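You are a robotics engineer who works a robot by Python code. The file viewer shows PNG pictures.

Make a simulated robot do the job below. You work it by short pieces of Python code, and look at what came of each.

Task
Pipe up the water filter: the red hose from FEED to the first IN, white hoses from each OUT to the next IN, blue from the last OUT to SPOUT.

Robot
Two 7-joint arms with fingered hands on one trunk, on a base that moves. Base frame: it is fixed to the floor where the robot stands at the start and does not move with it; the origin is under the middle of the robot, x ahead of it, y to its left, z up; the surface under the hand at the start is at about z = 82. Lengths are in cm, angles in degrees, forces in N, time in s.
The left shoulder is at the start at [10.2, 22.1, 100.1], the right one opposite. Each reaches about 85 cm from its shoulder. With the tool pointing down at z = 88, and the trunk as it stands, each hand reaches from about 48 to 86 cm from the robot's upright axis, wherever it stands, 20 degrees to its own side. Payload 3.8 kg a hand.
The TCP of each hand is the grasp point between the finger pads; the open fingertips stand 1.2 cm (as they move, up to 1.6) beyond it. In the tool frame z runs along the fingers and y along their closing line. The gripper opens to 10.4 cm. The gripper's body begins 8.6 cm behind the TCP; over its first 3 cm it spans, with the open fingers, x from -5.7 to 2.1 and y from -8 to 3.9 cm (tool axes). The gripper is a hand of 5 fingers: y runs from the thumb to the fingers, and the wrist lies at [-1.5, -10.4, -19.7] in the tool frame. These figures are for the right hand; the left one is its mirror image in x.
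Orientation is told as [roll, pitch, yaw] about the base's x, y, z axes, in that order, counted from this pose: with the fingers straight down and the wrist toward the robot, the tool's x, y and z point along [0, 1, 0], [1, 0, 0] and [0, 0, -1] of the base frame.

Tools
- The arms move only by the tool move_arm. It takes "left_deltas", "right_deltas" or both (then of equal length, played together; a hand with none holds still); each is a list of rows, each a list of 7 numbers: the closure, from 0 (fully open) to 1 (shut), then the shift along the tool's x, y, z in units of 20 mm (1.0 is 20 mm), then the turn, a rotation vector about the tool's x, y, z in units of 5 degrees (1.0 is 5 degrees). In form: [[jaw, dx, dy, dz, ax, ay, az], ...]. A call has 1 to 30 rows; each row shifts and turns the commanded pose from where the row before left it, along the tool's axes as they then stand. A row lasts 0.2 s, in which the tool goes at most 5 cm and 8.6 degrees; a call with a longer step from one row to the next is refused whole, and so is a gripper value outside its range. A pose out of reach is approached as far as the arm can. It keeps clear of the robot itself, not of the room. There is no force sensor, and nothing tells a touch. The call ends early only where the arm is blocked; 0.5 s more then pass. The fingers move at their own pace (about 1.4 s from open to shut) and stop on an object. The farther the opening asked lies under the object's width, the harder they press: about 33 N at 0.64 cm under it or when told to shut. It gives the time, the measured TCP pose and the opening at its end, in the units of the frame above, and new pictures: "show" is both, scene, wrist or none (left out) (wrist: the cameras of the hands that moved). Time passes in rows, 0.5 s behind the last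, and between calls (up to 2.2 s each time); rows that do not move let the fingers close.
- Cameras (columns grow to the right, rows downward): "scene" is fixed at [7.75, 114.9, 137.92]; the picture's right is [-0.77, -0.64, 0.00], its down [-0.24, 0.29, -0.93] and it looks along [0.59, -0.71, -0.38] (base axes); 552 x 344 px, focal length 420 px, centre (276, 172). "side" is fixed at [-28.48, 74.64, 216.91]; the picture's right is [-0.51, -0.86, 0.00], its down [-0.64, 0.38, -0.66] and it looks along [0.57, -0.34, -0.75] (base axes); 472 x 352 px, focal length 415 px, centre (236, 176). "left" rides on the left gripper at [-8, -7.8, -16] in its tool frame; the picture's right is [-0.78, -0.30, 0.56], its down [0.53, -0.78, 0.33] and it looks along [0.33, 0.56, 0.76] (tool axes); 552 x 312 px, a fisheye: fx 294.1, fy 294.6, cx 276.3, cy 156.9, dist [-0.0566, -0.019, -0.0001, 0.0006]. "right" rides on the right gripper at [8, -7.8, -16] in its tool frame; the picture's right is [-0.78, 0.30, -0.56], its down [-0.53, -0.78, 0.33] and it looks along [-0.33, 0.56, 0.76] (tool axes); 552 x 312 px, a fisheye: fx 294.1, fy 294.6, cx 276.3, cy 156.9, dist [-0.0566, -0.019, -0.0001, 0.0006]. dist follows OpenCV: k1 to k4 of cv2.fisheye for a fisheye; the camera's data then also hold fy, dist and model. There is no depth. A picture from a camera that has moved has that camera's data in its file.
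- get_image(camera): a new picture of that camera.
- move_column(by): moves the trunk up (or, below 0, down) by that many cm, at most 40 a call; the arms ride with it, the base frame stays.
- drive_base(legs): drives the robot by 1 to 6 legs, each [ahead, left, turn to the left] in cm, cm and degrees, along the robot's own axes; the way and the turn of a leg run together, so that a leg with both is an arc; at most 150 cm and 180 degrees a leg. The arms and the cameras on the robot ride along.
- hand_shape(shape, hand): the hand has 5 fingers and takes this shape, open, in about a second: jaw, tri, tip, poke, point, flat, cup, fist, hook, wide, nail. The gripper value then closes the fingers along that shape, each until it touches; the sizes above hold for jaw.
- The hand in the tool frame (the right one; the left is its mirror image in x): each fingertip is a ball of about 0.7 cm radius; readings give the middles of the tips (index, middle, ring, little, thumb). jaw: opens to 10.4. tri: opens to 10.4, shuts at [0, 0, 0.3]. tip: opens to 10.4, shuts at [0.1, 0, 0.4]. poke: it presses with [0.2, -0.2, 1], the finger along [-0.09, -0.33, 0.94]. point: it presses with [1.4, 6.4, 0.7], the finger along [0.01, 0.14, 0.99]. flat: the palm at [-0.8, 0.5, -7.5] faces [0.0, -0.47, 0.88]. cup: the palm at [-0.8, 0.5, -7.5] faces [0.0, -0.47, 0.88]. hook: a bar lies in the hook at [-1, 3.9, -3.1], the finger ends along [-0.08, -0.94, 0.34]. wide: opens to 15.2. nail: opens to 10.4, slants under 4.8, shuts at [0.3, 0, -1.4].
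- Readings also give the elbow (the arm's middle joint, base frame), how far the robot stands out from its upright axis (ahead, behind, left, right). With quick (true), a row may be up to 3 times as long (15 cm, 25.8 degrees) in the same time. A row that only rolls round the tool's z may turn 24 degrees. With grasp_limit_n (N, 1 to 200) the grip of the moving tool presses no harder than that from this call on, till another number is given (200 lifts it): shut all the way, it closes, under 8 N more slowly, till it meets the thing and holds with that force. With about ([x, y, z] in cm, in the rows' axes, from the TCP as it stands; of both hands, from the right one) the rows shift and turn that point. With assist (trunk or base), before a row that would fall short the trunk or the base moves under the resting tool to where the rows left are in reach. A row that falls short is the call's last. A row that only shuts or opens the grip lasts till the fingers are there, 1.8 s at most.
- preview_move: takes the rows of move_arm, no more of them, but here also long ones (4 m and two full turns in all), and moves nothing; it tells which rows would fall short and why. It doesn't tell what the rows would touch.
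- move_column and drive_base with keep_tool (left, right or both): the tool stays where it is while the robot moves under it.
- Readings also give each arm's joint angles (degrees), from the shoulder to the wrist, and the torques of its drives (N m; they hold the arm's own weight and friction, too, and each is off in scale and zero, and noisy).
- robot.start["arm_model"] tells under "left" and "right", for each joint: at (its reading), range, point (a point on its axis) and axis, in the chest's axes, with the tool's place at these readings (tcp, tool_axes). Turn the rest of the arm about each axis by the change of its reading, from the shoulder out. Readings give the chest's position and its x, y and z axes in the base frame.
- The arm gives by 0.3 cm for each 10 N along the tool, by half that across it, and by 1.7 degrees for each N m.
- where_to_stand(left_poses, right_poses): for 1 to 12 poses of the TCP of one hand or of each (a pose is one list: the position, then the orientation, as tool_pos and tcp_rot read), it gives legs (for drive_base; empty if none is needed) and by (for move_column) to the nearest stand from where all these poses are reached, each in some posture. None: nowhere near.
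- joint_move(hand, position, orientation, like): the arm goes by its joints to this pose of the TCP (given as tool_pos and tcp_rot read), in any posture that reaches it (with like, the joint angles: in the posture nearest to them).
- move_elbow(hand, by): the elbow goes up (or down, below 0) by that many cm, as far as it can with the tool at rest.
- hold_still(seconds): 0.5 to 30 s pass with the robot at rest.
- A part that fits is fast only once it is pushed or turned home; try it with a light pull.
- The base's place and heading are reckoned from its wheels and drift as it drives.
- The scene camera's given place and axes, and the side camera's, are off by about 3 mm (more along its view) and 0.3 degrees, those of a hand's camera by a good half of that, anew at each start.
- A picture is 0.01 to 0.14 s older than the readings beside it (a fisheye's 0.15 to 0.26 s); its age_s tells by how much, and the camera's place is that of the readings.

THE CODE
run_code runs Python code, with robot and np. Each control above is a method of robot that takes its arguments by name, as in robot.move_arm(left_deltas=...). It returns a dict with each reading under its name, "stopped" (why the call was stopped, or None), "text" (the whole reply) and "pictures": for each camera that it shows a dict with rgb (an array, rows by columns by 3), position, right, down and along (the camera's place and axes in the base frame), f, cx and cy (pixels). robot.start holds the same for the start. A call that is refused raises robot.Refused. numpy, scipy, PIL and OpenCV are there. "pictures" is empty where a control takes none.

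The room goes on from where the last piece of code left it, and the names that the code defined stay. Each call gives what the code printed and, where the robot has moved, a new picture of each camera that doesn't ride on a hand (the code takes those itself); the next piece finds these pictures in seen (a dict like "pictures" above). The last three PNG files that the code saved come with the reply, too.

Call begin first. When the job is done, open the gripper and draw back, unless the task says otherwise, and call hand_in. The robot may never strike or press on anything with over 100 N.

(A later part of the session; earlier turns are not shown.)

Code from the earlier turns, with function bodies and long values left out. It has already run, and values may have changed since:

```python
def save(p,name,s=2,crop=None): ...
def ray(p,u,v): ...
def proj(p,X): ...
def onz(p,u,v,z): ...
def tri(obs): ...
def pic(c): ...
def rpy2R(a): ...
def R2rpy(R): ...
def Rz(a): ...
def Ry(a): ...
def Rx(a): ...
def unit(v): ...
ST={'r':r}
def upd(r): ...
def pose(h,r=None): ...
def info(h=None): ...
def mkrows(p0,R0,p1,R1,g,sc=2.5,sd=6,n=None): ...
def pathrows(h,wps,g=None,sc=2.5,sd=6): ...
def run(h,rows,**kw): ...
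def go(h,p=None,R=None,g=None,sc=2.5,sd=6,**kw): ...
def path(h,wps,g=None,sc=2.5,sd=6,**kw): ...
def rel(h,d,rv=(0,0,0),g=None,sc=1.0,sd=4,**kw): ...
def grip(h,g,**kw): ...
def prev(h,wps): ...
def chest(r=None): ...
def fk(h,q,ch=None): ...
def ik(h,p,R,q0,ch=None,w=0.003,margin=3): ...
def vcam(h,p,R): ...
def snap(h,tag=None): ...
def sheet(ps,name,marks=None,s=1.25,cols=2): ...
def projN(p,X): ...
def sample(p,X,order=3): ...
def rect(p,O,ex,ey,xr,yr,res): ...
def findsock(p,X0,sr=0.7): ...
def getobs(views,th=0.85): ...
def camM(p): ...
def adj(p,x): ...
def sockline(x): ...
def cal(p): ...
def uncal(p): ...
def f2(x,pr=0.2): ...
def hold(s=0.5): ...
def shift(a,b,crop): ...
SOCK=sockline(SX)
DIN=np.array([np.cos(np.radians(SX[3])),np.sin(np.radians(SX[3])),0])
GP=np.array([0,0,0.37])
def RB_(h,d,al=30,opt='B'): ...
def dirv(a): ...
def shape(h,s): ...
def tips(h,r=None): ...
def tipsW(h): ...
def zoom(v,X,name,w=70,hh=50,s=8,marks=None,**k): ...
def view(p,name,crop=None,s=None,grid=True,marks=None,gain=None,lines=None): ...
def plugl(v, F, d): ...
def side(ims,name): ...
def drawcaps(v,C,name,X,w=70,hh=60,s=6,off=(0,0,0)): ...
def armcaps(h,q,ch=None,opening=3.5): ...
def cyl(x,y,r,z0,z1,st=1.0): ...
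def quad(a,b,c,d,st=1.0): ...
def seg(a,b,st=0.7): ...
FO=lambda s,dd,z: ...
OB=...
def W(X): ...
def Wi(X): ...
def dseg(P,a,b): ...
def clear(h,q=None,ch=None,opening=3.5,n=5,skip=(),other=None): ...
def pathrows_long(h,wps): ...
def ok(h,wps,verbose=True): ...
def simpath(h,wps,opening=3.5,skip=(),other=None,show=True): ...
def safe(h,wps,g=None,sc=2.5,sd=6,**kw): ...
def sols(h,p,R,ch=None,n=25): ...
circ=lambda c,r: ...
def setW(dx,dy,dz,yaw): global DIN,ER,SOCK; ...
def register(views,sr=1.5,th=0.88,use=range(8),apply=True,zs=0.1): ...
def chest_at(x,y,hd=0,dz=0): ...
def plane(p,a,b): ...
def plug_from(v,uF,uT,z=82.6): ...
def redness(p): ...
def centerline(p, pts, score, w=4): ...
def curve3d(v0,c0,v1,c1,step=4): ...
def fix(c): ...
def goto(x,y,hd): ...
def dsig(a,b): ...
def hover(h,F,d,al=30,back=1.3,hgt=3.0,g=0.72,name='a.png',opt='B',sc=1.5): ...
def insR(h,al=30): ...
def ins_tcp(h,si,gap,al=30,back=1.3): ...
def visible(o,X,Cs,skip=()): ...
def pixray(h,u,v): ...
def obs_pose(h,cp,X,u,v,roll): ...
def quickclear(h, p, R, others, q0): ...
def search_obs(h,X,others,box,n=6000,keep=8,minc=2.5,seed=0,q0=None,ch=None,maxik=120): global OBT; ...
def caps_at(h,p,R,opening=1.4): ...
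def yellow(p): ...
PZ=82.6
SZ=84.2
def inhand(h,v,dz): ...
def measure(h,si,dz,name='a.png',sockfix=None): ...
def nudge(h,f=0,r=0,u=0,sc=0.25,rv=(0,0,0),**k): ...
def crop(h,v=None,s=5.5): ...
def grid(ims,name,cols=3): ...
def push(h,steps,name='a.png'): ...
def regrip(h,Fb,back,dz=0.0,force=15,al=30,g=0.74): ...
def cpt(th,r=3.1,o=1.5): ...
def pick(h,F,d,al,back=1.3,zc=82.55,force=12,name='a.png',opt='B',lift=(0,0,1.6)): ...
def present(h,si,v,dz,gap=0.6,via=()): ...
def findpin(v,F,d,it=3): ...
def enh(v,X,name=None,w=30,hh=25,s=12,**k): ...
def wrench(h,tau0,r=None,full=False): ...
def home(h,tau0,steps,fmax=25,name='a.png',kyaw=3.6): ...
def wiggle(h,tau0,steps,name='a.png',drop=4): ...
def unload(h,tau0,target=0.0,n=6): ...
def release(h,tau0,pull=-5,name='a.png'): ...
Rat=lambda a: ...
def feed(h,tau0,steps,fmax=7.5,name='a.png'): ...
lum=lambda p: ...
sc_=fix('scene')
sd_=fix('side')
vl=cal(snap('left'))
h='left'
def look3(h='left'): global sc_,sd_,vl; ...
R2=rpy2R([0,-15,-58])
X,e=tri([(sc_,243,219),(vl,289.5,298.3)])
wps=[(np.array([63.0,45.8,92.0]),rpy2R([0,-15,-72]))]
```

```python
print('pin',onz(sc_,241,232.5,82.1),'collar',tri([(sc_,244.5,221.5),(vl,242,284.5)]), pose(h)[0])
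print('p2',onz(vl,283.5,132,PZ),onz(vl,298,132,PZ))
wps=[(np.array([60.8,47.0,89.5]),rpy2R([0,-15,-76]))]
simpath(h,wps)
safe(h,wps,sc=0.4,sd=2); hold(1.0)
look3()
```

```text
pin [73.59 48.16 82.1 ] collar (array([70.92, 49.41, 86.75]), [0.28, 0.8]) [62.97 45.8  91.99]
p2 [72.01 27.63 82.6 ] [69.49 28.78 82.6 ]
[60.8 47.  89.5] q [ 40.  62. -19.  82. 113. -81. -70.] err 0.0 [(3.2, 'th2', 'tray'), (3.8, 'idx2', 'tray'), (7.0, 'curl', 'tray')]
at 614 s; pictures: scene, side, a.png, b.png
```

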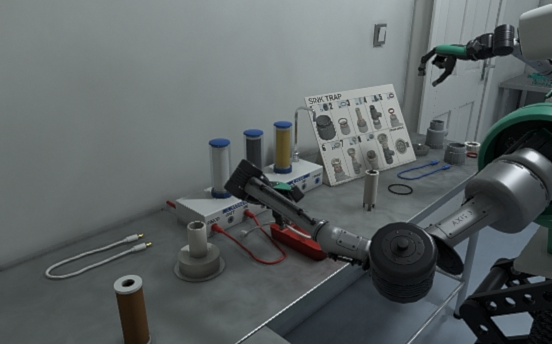

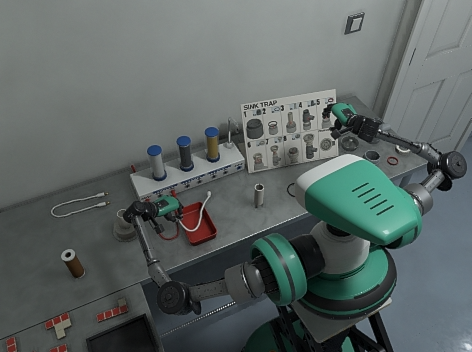

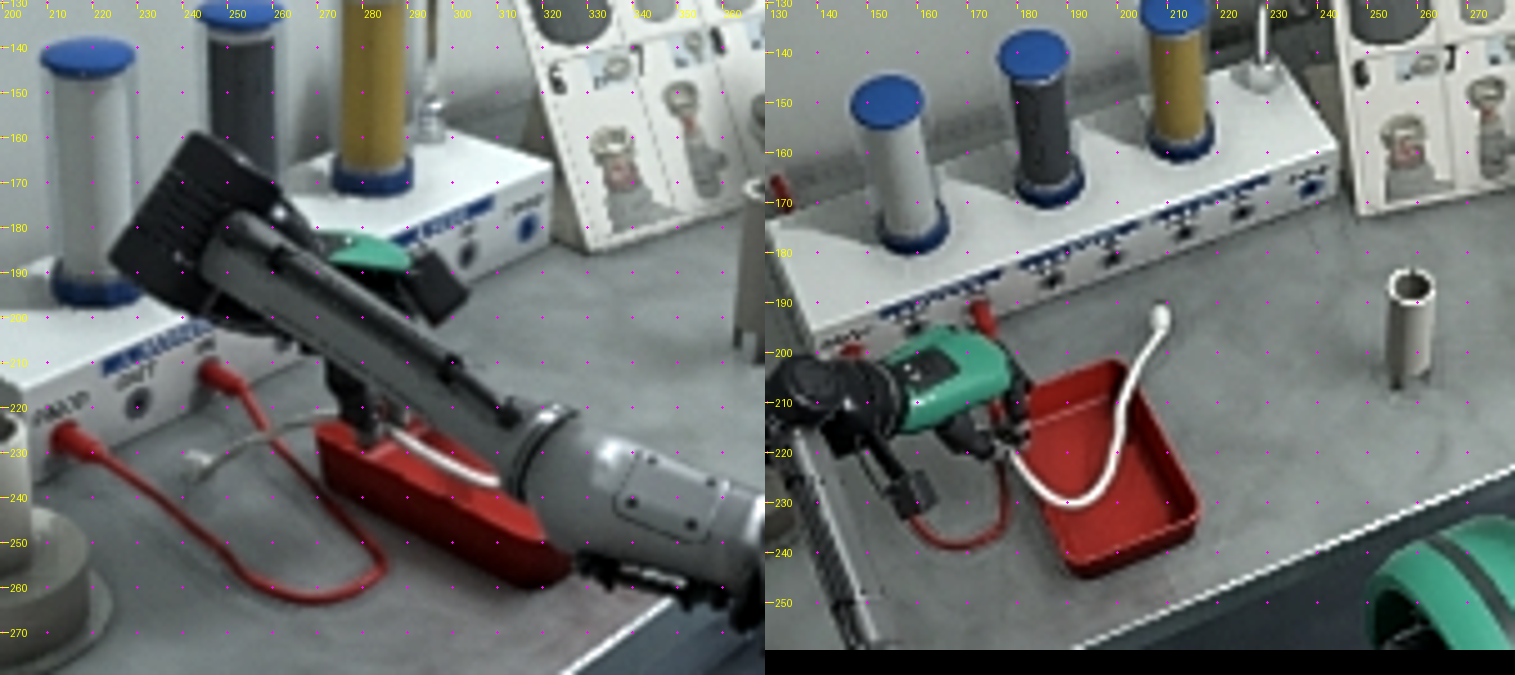

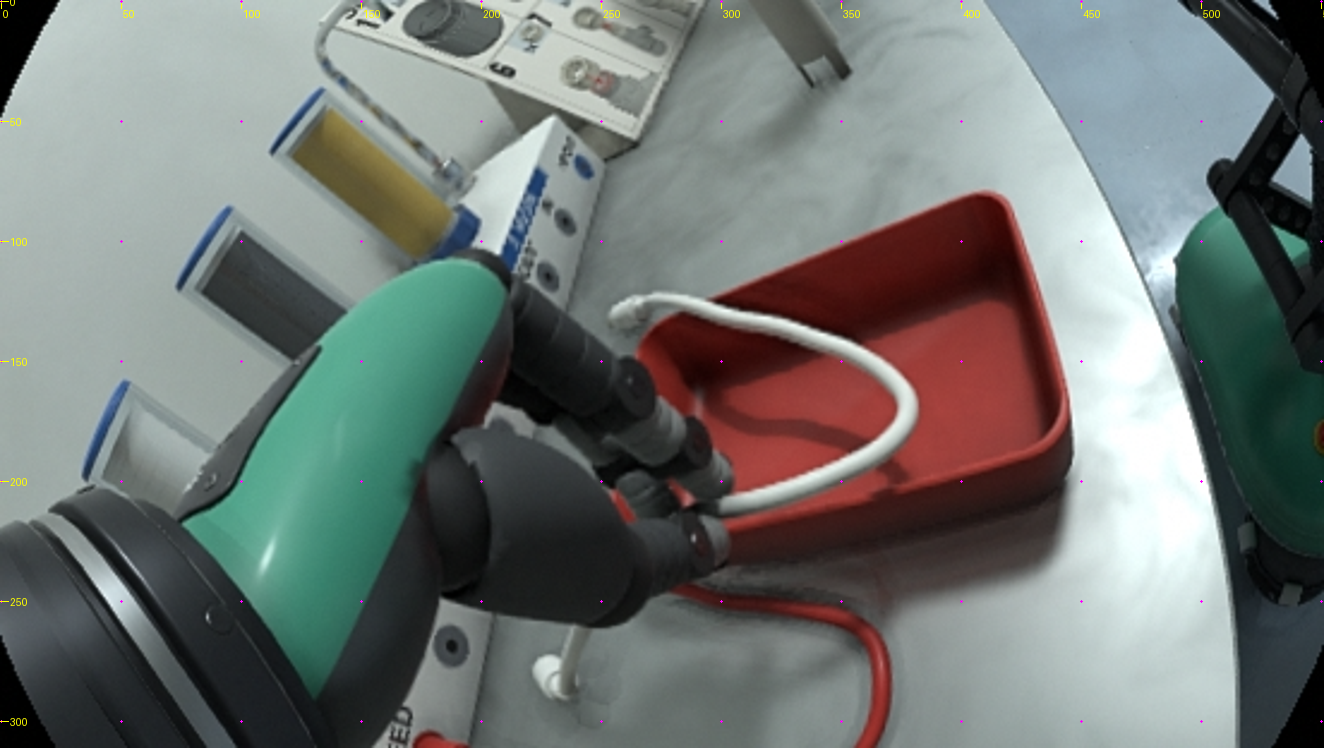

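```python
side([zoom(sc_,(248,230),None,25,20,12,gain=1),zoom(vl,(235,280),None,25,20,12,gain=1)],'a.png')
side([zoom(sd_,(207,196),None,25,20,12,gain=1),zoom(vl,(268,128),None,25,20,12,gain=1)],'b.png')
print('p1 collar',tri([(sc_,244.5,233),(vl,236,286)]),'front',tri([(sc_,242,230.5),(vl,226,277)]))
print('p2 collar',tri([(sd_,208.7,195.5),(vl,267,125.5)]),'front',tri([(sd_,208.3,191.5),(vl,256,132)]))
```

```text
p1 collar (array([70.43, 49.9 , 83.73]), [0.92, 2.41]) front (array([72.71, 48.53, 83.03]), [0.67, 1.64])
p2 collar (array([68.13, 30.02, 83.67]), [0.21, 0.61]) front (array([70.9 , 28.83, 82.67]), [0.08, 0.18])
at 614 s; pictures: a.png, b.png
```

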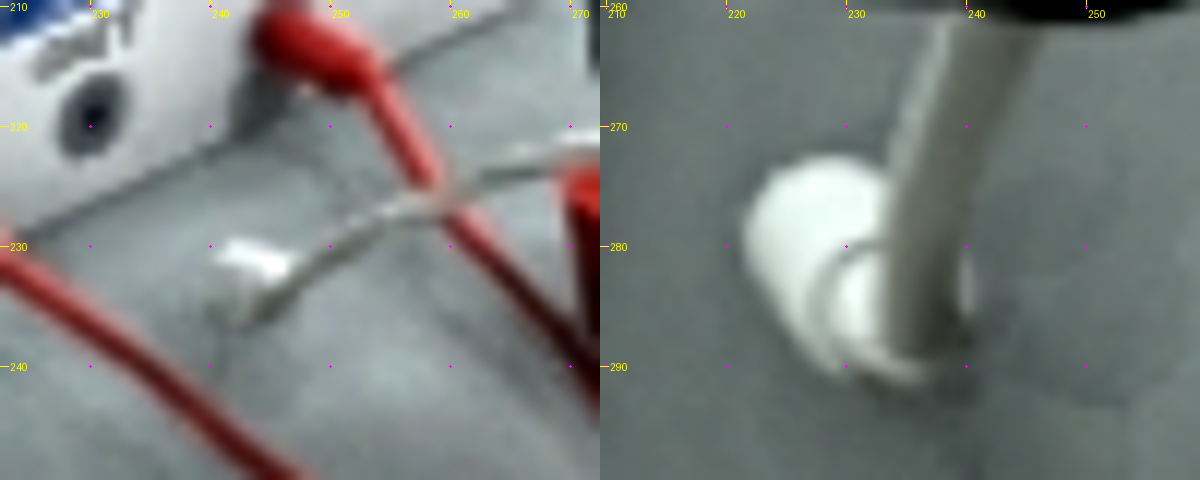

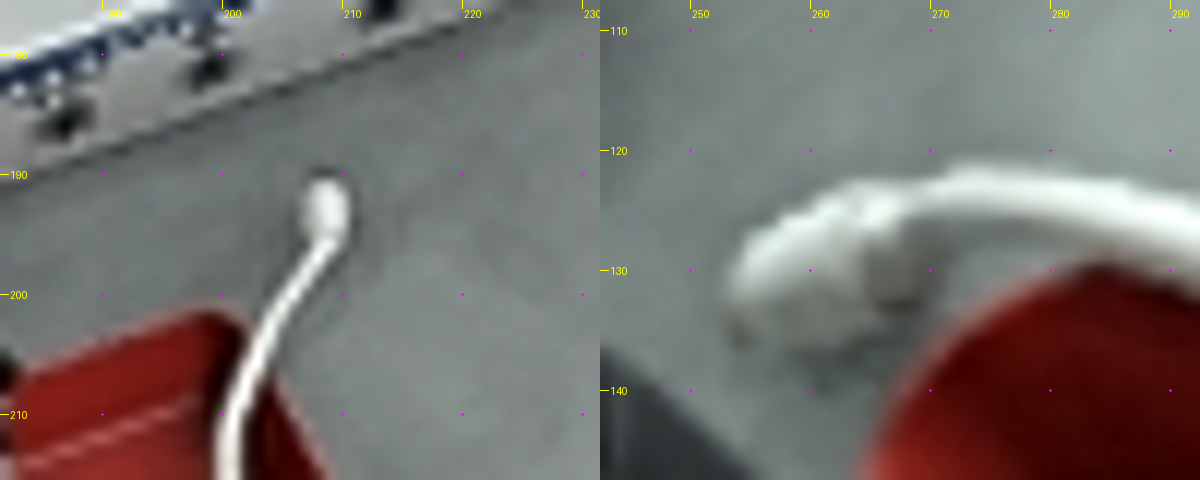

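```python
wps=[(np.array([61.3,47.2,87.9]),rpy2R([0,-15,-76]))]
simpath(h,wps)
safe(h,wps,sc=0.4,sd=2); hold(0.5)
grip(h,0.85); hold(0.5); grip(h,0.7); hold(0.5)
print(tipsW(h))
rel(h,(0,0,6),sc=1.0); hold(0.5)
look3()
```

```text
[61.3 47.2 87.9] q [ 41.  61. -20.  79. 112. -81. -72.] err 0.0 [(2.3, 'idx2', 'tray'), (2.5, 'th2', 'tray'), (5.4, 'curl', 'tray')]
[[60.93 44.69 88.02]
 [62.65 45.16 88.03]
 [63.07 49.66 93.01]
 [64.18 50.26 93.67]
 [60.7  49.22 87.08]]
at 621 s; pictures: scene, side, a.png, b.png
```

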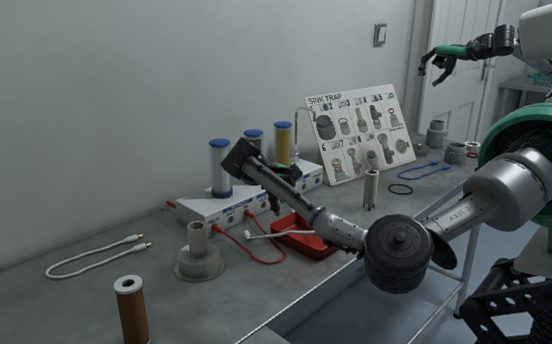

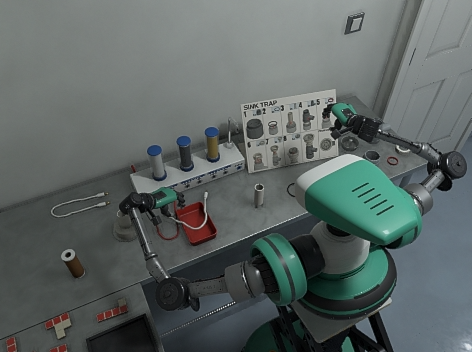

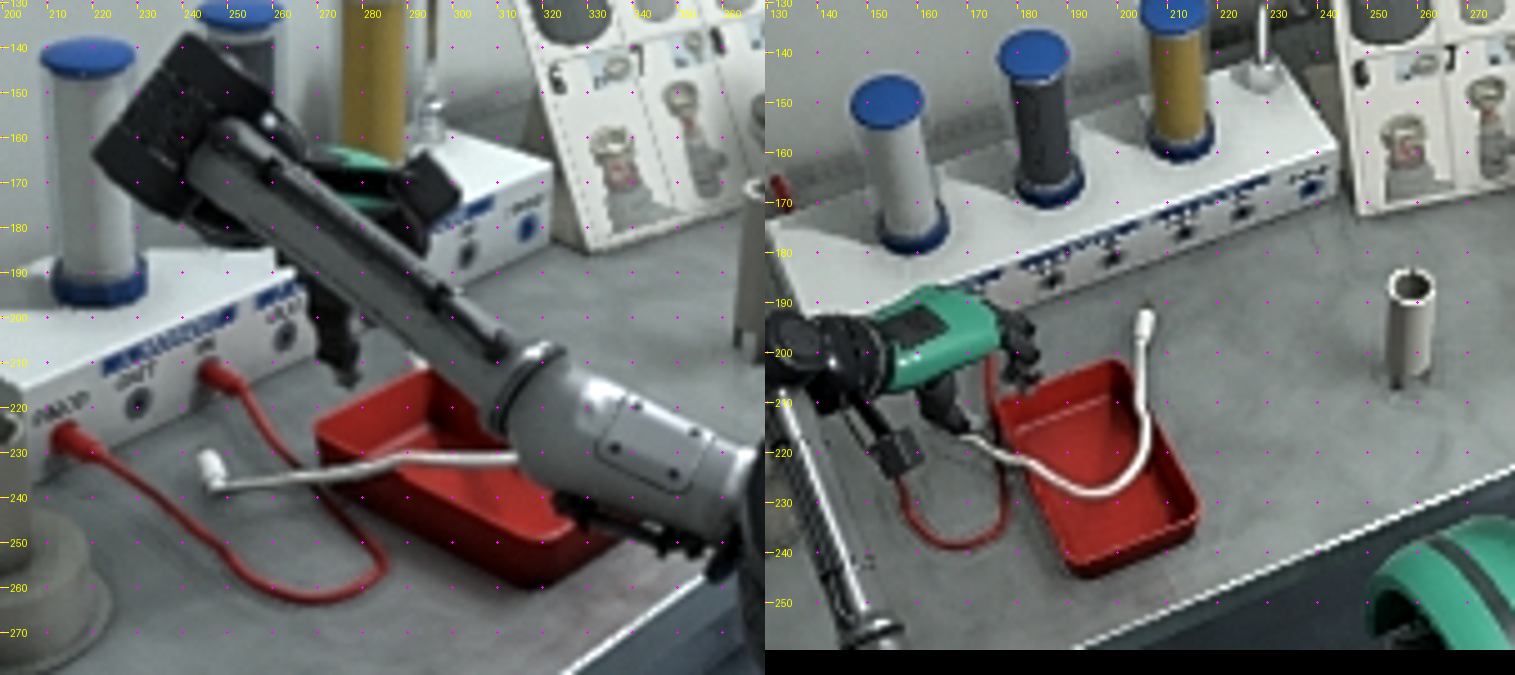

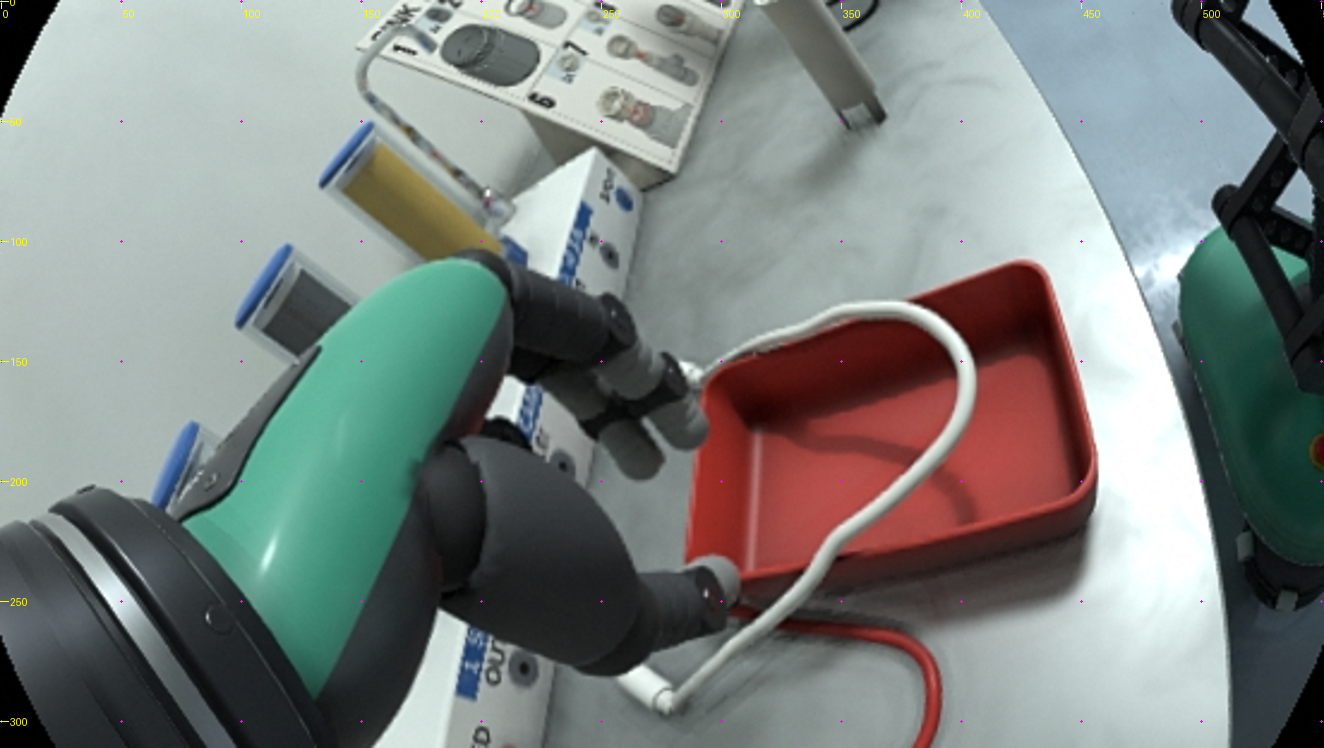

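```python
for k,v_ in list(globals().items()):
    if isinstance(v_,dict) and 'tcp' in v_ and 'q' in v_ and 'base' in v_:
        print(k,v_['hand'],v_['base'],np.round(v_['tcp'][0],1),np.round(R2rpy(v_['tcp'][1])),np.round(v_['q']),np.round(v_['ch'][0],1) if isinstance(v_['ch'],tuple) else '')
```

```text
v left [7.31, 15.82, -3.7] [ 66.1  30.7 105.5] [ -0. -15. -20.] [ 68.  51. -34. 114.  55. -79.  29.] [  9.2  15.8 112.9]
w left [-0.18, 0.26, 0.1] [56.9 58.9 92.3] [ 0.  0. -0.] [ 71.  72. -15.  71.  73. -85. -14.] [  6.4   0.  101.2]
v1 left [7.31, 15.82, -3.7] [ 61.   53.  107.9] [ -0. -16. -50.] [ 47.  67.   1.  88. 102. -87. -36.] [  9.1  15.8 113.1]
v2 left [7.31, 15.82, -3.7] [51.2 53.5 83.4] [   0.    0. -104.] [  24.   65.   -8.   88.  102. -100.  -93.] [  9.1  15.7 113. ]
v3 left [7.31, 15.82, -3.7] [51.5 53.5 84.5] [   0.    0. -104.] [  26.   65.   -8.   88.  102. -102.  -92.] [  9.1  15.7 113. ]
v4 left [-0.18, 0.26, 0.1] [56.9 55.8 87.6] [-30.  -0.   5.] [ 57.  69.  -4.  61.  94. -82.  -8.] [  6.4   0.  101.3]
v5 left [-0.18, 0.26, 0.1] [ 56.7  60.7 100.2] [-30.  -0.   5.] [123.  56. -27.  15.  63. -99. -24.] [  6.4   0.  101.3]
va left [7.31, 15.82, -3.7] [76.  53.3 87. ] [-30.  -0.  84.] [ 48.  35. -23.  82.   1. -88. 106.] [  9.1  15.8 113.2]
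vb left [7.31, 15.82, -3.7] [73.5 49.1 89.4] [-30. -28.  85.] [  50.   33.  -41.   88.  -23. -100.  109.] [  9.1  15.8 113.2]
vr right [7.31, 15.82, -3.7] [ 52.9 -13.1 116. ] [ -0. -30. -10.] [ 88.  80. -43. 138.  57. -83.  59.] [  9.2  15.8 112.9]
vl left [7.31, 15.82, -3.7] [61.2 47.2 94. ] [  0. -15. -76.] [ 46.  62. -19.  81. 112. -86. -66.] [  9.1  15.8 113.1]
at 621 s; pictures: none, as the robot has not moved
```

```python
h='left'
Rb=RB_(h,DIN,25)
wps=[(np.array([61.3,47.2,101.]),rpy2R([0,-15,-70])),(np.array([63,44,101.]),rpy2R([0,-10,0])),(np.array([68,42,98.]),rpy2R([-15,0,50])),(np.array([70,41,95.]),Rb)]
simpath(h,wps)
safe(h,wps[:1]); shape(h,'tip'); grip(h,0.72)
safe(h,wps[1:],sc=2.5,sd=8); hold()
look3(); info('left')
```

```text
[ 61.3  47.2 101. ] q [ 52.  65. -17.  85. 112. -86. -54.] err 0.0 [(10.4, 'th2', 'tray'), (11.5, 'idx2', 'tray'), (14.5, 'curl', 'hous')]
[ 63.  44. 101.] q [ 50.  71. -23. 120.  55. -77.  40.] err 0.0 [(13.5, 'idx1', 'hous'), (13.6, 'th2', 'tray'), (13.9, 'idx2', 'hous'), (14.6, 'curl', 'hous')]
[68. 42. 98.] q [  61.   47.  -33.  106.   30. -105.   84.] err 0.0 [(9.8, 'idx1', 'hous'), (10.2, 'idx2', 'hous'), (11.2, 'palm1', 'hous'), (11.7, 'th2', 'tray')]
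[70. 41. 95.] q [  77.   44.  -62.   97.   30. -112.  131.] err 0.0 [(8.9, 'idx2', 'tray'), (8.9, 'th2', 'tray'), (9.0, 'th2', 'box'), (9.9, 'idx2', 'box')]
left pos [70.12, 40.99, 95.06] rot [-24.9, 0.2, 85.3] w 2.84 q [68.2, 39.3, -49.0, 97.3, 20.0, -115.1, 123.1] elb [37.12, 53.1, 101.65]
base [7.31, 15.82, -3.7] chest [9.17, 15.84, 113.07] t 630.0
at 630 s; pictures: scene, side, a.png, b.png
```

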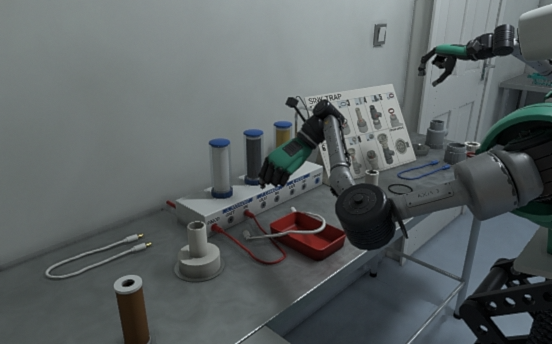

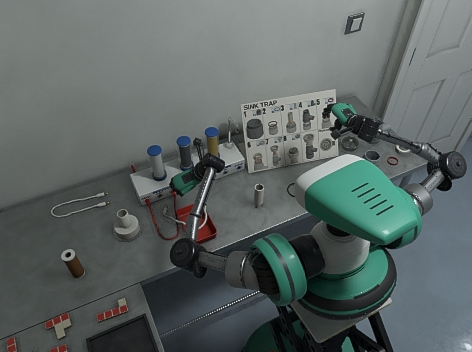

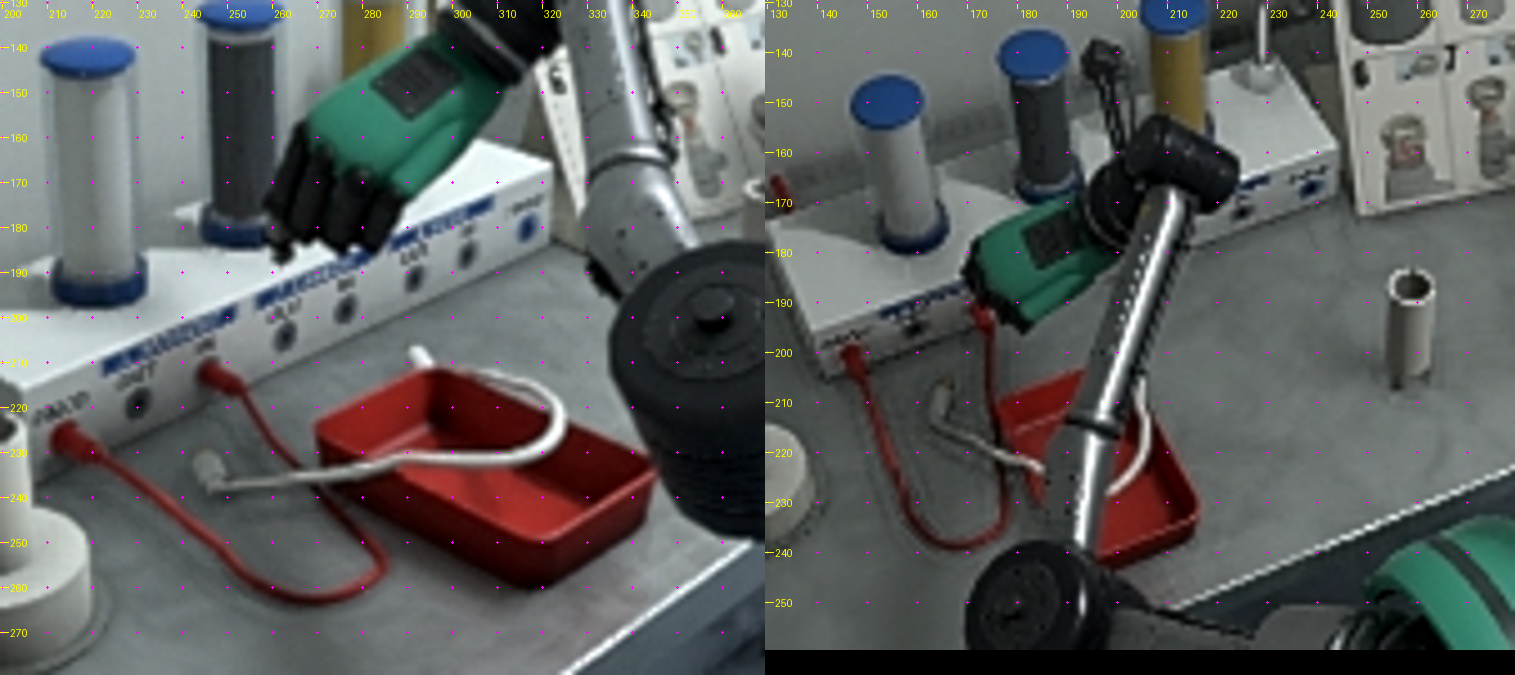

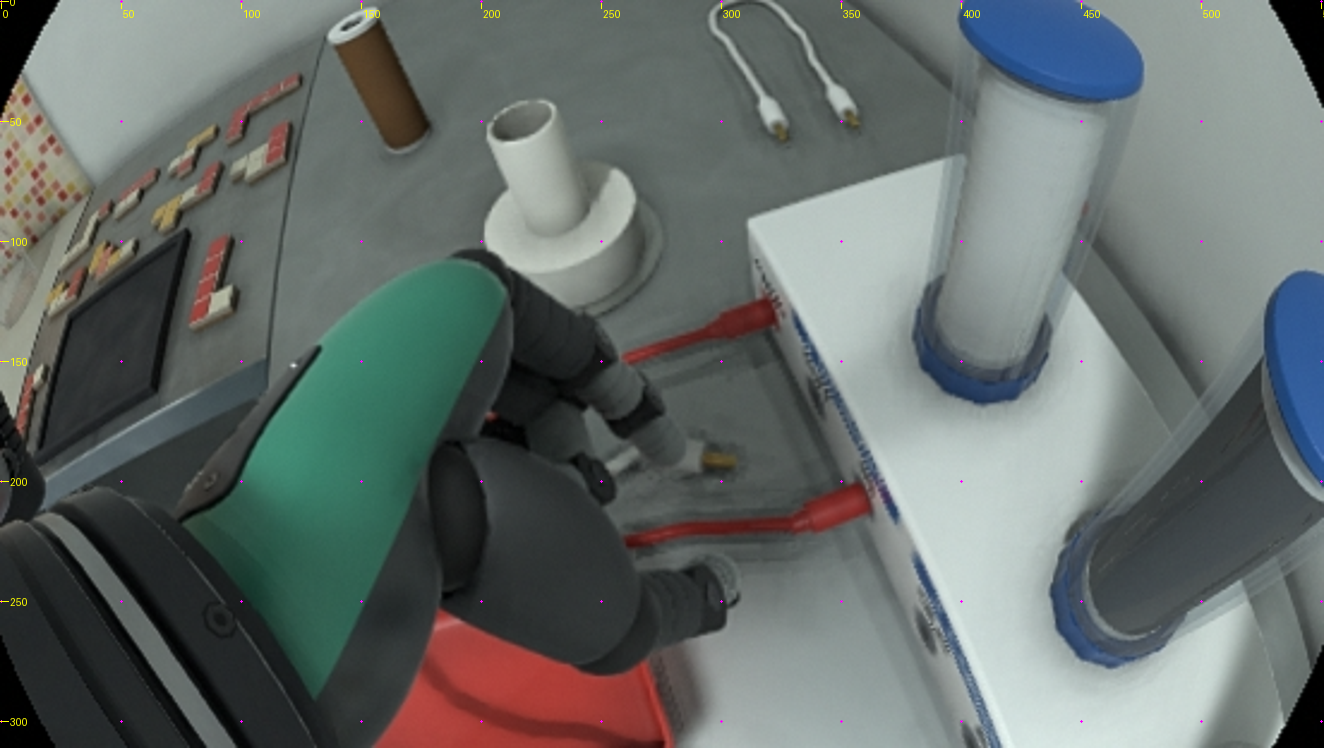

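```python
register([vl])
T=onz(vl,303,192,PZ); F=onz(vl,292.5,190.5,PZ); C=onz(sd_,164.5,213,PZ); print(T,F,C, onz(sc_,246.5,237,PZ))
d=unit(np.r_[(T-C)[:2],0]); print(d,np.degrees(np.arctan2(d[1],d[0])))
for al in (15,22,30):
    R=RB_(h,d,al); tgt=F-1.3*d-R@GP; simpath(h,[(tgt+[0,0,3],R),(tgt,R)],opening=2.8)
```

```text
sockets [1, 3] x [-0.6   0.29 -0.1   0.23] rms 0.3
[73.31 47.18 82.6 ] [72.33 47.9  82.6 ] [69.92 49.12 82.6 ] [70.4  49.45 82.6 ]
[ 0.87 -0.5   0.  ] -29.827635338757158
[71.12 48.59 85.96] q [ 59.  54. -49.  94.  30. -86.  98.] err 0.0 [(1.7, 'th2', 'tray'), (3.2, 'th1', 'tray'), (5.0, 'idx1', 'box'), (5.1, 'idx2', 'tray')]
[71.12 48.59 82.96] q [ 57.  53. -51.  92.  28. -83. 100.] err 0.0 [(0.3, 'th1', 'tray'), (0.4, 'th2', 'tray'), (3.1, 'curl', 'table')]
[71.08 48.61 85.94] q [ 55.  58. -48.  98.  29. -80. 104.] err 0.0 [(1.6, 'th2', 'tray'), (2.9, 'th1', 'tray'), (5.0, 'curl2', 'tray'), (5.1, 'idx2', 'tray')]
[71.08 48.61 82.94] q [ 53.  57. -49.  97.  27. -77. 106.] err 0.0 [(-0.1, 'th1', 'tray'), (0.0, 'th2', 'tray'), (2.4, 'curl', 'table')]
[71.04 48.64 85.92] q [ 50.  62. -47. 102.  27. -72. 112.] err 0.0 [(1.5, 'th2', 'tray'), (2.6, 'th1', 'tray'), (4.6, 'curl', 'table'), (5.1, 'idx2', 'tray')]
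[71.04 48.64 82.92] q [ 48.  61. -48. 100.  24. -69. 114.] err 0.0 [(-0.4, 'th2', 'tray'), (-0.3, 'th1', 'tray'), (1.6, 'curl', 'table')]
at 630 s; pictures: none, as the robot has not moved
```

```python
pc=F-1.3*d; print(pc)
for ya in (-20,-10,-5):
  for al in (15,22,30):
    R=RB_(h,dirv(ya),al); tgt=pc-R@GP; print(ya,al,end=' '); simpath(h,[(tgt,R)],opening=2.6)
F2=onz(sc_,292,206.5,PZ); print(F2, onz(sc_,295.5,210.5,PZ))
P=W(OB['tray']); P=P[P[:,2]>85.4]; print(P[np.argsort(-(P[:,0]+P[:,1]))[:3]],P[np.argsort(-(P[:,0]-P[:,1]))[:3]])
view(vl,'a.png',(100,150,400,312),4,marks=list(P[::3]))
```

```text
[71.2  48.54 82.6 ]
-20 15 [71.11 48.58 82.96] q [ 59.  49. -51.  90.  25. -91. 107.] err 0.0 [(0.5, 'th1', 'tray'), (1.0, 'th2', 'tray'), (3.0, 'curl2', 'tray'), (4.3, 'idx2', 'tray')]
-20 22 [71.07 48.59 82.94] q [ 55.  53. -50.  95.  24. -85. 114.] err 0.0 [(0.1, 'th1', 'tray'), (0.6, 'th2', 'tray'), (2.4, 'curl', 'table'), (3.7, 'curl2', 'tray')]
-20 30 [71.02 48.61 82.92] q [ 50.  57. -49.  99.  20. -78. 121.] err 0.0 [(-0.3, 'th1', 'tray'), (0.0, 'th2', 'tray'), (1.6, 'curl', 'table'), (3.4, 'curl2', 'tray')]
-10 15 [71.1  48.56 82.96] q [ 60.  45. -51.  86.  23. -97. 114.] err 0.0 [(1.0, 'th1', 'tray'), (1.6, 'th2', 'tray'), (2.5, 'curl2', 'tray'), (3.9, 'curl', 'tray')]
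-10 22 [71.06 48.57 82.94] q [ 56.  48. -50.  91.  21. -93. 120.] err 0.0 [(0.5, 'th1', 'tray'), (1.1, 'th2', 'tray'), (2.3, 'curl2', 'tray'), (3.5, 'curl', 'tray')]
-10 30 [71.02 48.58 82.92] q [ 52.  52. -50.  97.  17. -88. 128.] err 0.0 [(-0.1, 'th1', 'tray'), (0.6, 'th2', 'tray'), (1.6, 'curl', 'table'), (3.2, 'curl', 'tray')]
-5 15 [71.1  48.55 82.96] q [  61.   43.  -51.   83.   22. -101.  117.] err 0.0 [(1.3, 'th1', 'tray'), (1.9, 'th2', 'tray'), (2.3, 'curl2', 'tray'), (3.6, 'curl', 'tray')]
-5 22 [71.06 48.56 82.94] q [ 57.  46. -51.  89.  20. -97. 124.] err 0.0 [(0.7, 'th1', 'tray'), (1.4, 'th2', 'tray'), (2.0, 'curl2', 'tray'), (3.3, 'curl', 'tray')]
-5 30 [71.01 48.56 82.92] q [ 53.  49. -50.  95.  16. -92. 131.] err 0.0 [(0.1, 'th1', 'tray'), (0.8, 'th2', 'tray'), (1.6, 'curl', 'table'), (2.9, 'curl', 'tray')]
[71.92 28.88 82.6 ] [69.64 30.2  82.6 ]
[[67.34 45.85 85.5 ]
 [67.34 45.85 85.5 ]
 [66.36 45.93 85.5 ]] [[65.99 34.44 85.5 ]
 [65.99 34.44 85.5 ]
 [66.1  35.39 85.5 ]]
at 630 s; pictures: a.png
```

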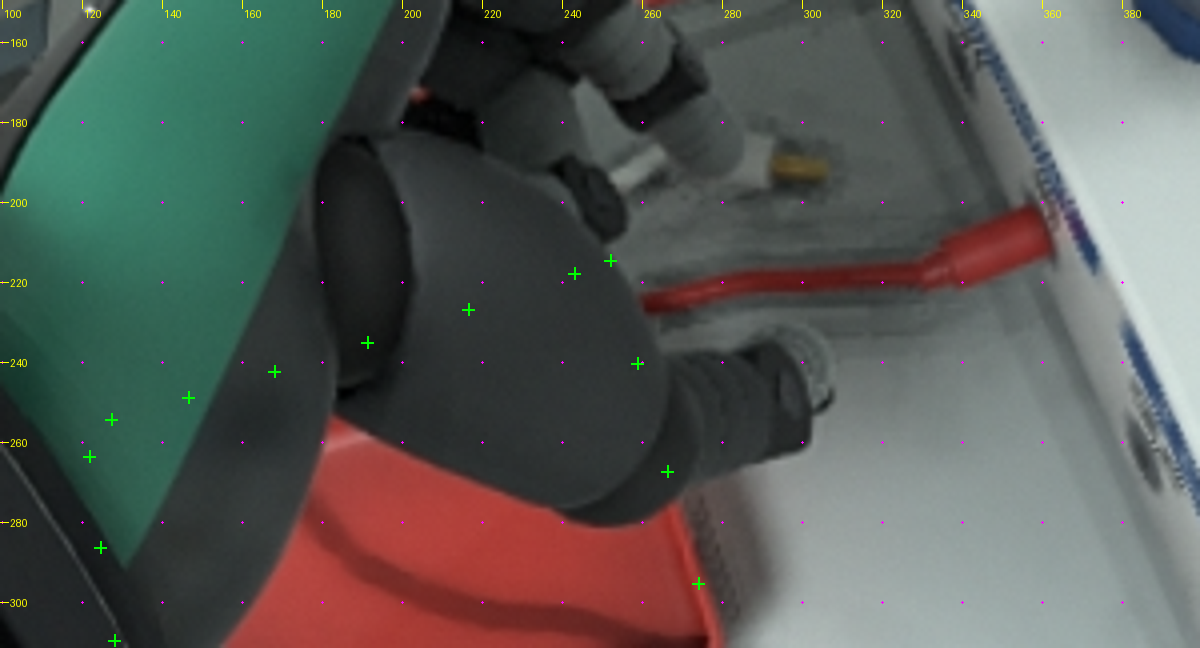

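```python
print('red hose',[onz(vl,u,v_,z).round(1) for u,v_,z in ((262,224,82.6),(280,221,82.9),(300,219,83.3))])
for al in (18,20,22):
    R=RB_(h,DIN,al); tgt=np.r_[SOCK[1][:2],SZ+0.25]-DIN*(0.5+1.3)-R@GP; print(al,end=' '); simpath(h,[(tgt,R)],opening=1.4)
d1=dirv(-18); al=20
pc=F-1.2*d
v=hover(h,pc+1.2*d1,d1,al,1.2,hgt=3.2,g=0.74)
zoom(v,pc+0.7*d,'a.png',55,40,10,lines=plugl(v,F,d),gain=1)
```

```text
red hose [array([67.7, 45.7, 82.6]), array([69.6, 45. , 82.9]), array([71.6, 44.1, 83.3])]
18 [76.22 47.62 84.8 ] q [ 68.  35. -53.  70.  19. -96. 115.] err 0.0 [(1.0, 'th2', 'box'), (1.1, 'idx2', 'box'), (1.5, 'idx1', 'box'), (5.9, 'curl', 'tray')]
20 [76.21 47.62 84.8 ] q [ 67.  36. -52.  72.  19. -95. 117.] err 0.0 [(1.0, 'th2', 'box'), (1.1, 'idx2', 'box'), (1.6, 'idx1', 'box'), (5.8, 'curl', 'tray')]
22 [76.2  47.62 84.79] q [ 66.  37. -52.  74.  18. -94. 119.] err 0.0 [(1.0, 'th2', 'box'), (1.1, 'idx2', 'box'), (1.8, 'idx1', 'box'), (5.7, 'curl', 'tray')]
[71.16 48.53 86.15] q [ 59.  52. -49.  94.  25. -92. 111.] err 0.0 [(2.2, 'th2', 'tray'), (3.3, 'th1', 'tray'), (4.9, 'curl2', 'tray'), (5.0, 'idx2', 'tray')]
[71.16 48.53 82.95] q [ 56.  51. -50.  93.  23. -88. 113.] err 0.0 [(0.3, 'th1', 'tray'), (0.9, 'th2', 'tray'), (2.6, 'curl', 'table')]
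at 633 s; pictures: scene, side, a.png
```

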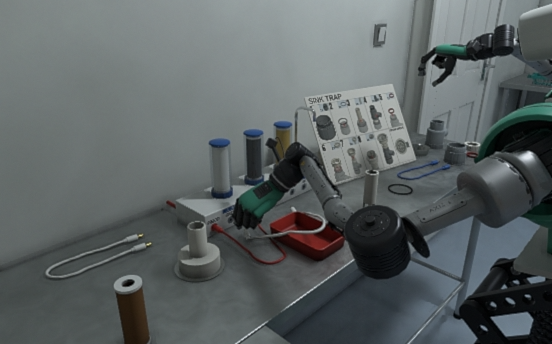

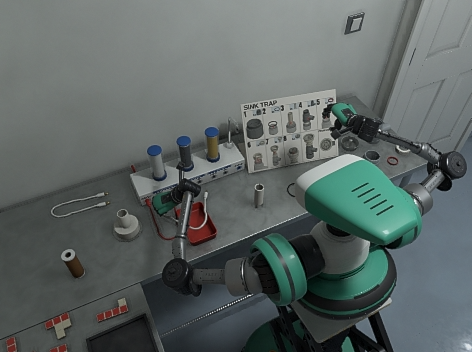

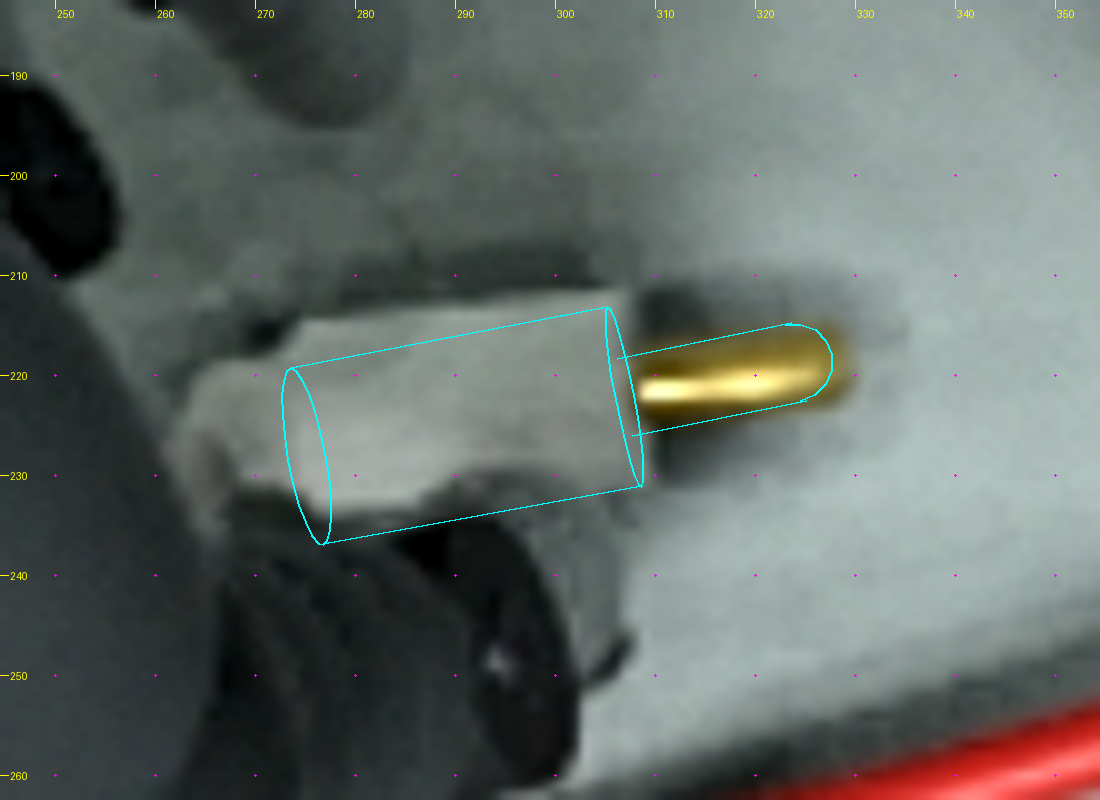

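```python
b,a=findpin(v,F,d); T=onz(v,*b,PZ); A=onz(v,*a,PZ); d=dsig(T,A); F=T-1.3*d; print(T,F,np.degrees(np.arctan2(d[1],d[0])))
zoom(v,F,'b.png',55,40,10,lines=plugl(v,F,d),gain=1)
d1=dirv(-24); al=18
pc=F-1.2*d
R=RB_(h,d1,al); simpath(h,[(pc-R@GP,R)],opening=2.5)
```

```text
[73.54 47.14 82.6 ] [72.47 47.88 82.6 ] -34.78062972147582
[71.38 48.61 82.95] q [ 56.  52. -50.  92.  25. -85. 106.] err 0.0 [(0.4, 'th1', 'tray'), (0.9, 'th2', 'tray'), (2.8, 'curl', 'table')]
at 633 s; pictures: b.png
```

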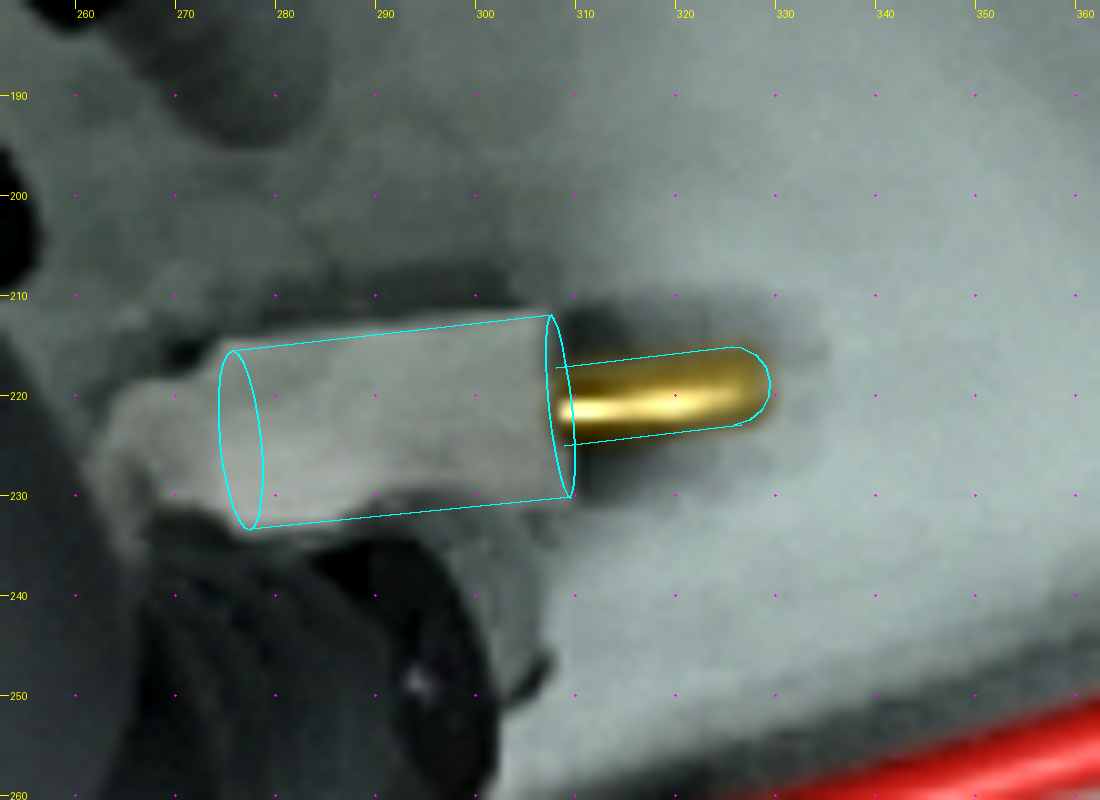

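```python
d1=dirv(-27); al=19
vv=pick(h,pc+1.2*d1,d1,al,back=1.2,force=12,lift=(0.6,0,1.5))
```

```text
tgt [71.38 48.62 82.9 ] at [71.33 48.71 83.26] tips [72.51 50.42 82.88 70.62 46.79 82.96]
w 1.02 [-0.1   1.11  0.51 -0.06 -1.26  0.33] [71.34 48.62 83.12]
w 0.94 [-0.1   1.11  0.51 -0.13 -1.36  0.34] [71.9  48.7  84.36]
at 640 s; pictures: scene, side, a.png
```

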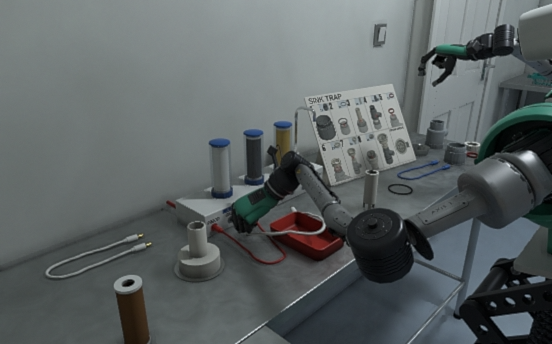

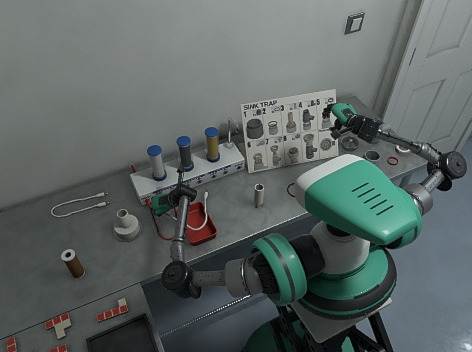

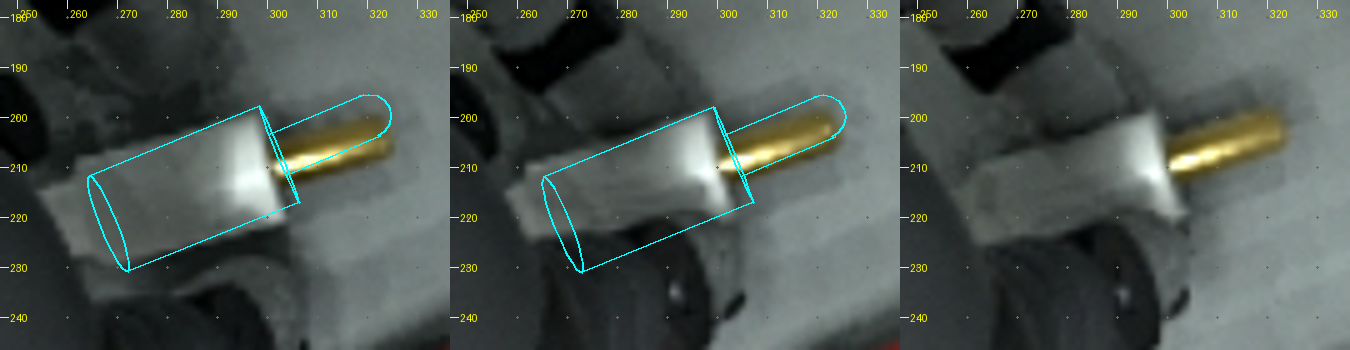

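```python
DZ=0.58
m=present(h,1,vv[2],DZ,gap=0.7); tau0=np.array(ST['r'][h+'_joint torques']); print(pose(h)[0],tips(h)[[0,4]].ravel())
```

```text
yaw 27.0 (array([-2.26, -0.29,  1.4 ]), array([-0.94, -0.08,  0.33]))
tip gap 0.66 right 0.05 up 0.03 yaw 0.7 sockscore 0.39 [0.02 0.05 0.  ] w 0.94 pin px [319.22 202.88] [300.75 209.3 ]
[74.64 47.81 84.81] [-0.1   1.11  0.51 -0.13 -1.36  0.34]
at 642 s; pictures: scene, side, a.png
```

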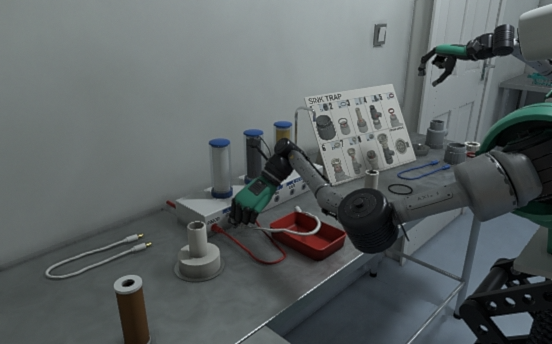

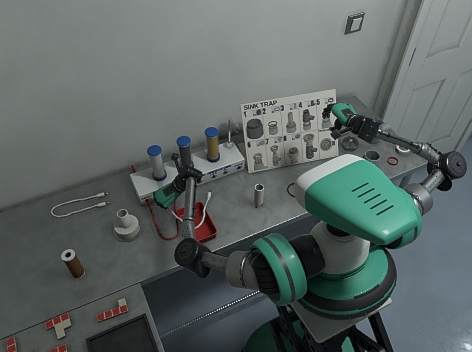

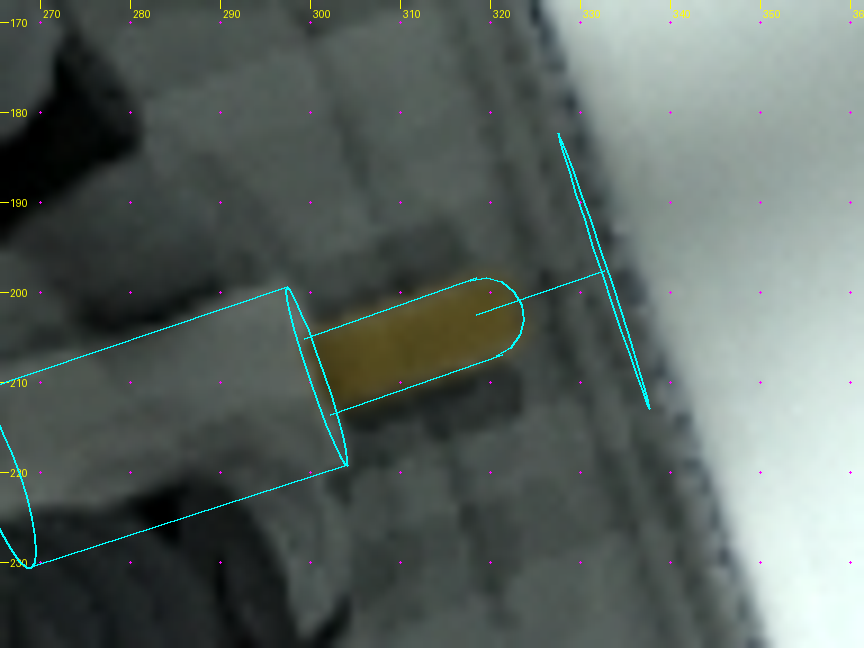

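```python
m['S']=np.r_[SOCK[1][:2],SZ]
feed(h,tau0,[(0.6,-0.04,0),0.3,0.3,0.3,0.25],fmax=5.0)
```

```text
(0.6, -0.04, 0) moved 0.43 z 84.82 right -53.71 F [-0.1  0.3  0.3] w 0.94 [-0.1   1.11  0.51 -0.13 -1.36  0.34]
0.3 moved 0.79 z 84.70 right -53.84 F [-0.   0.3  0.2] w 0.92 [-0.1   1.11  0.51 -0.13 -1.36  0.34]
0.3 moved 1.06 z 84.80 right -53.86 F [1.4 0.3 0. ] w 0.91 [-0.07  1.32  0.38 -0.13 -1.36  0.34]
0.3 moved 1.24 z 84.80 right -53.85 F [3.9 0.5 0.2] w 0.99 [-0.07  1.04  0.43  0.1  -1.35  0.29]
0.25 moved 1.51 z 84.74 right -53.93 F [ 3.8  0.2 -0. ] w 0.99 [-0.07  1.04  0.43  0.1  -1.35  0.29]
at 648 s; pictures: scene, side, a.png
```

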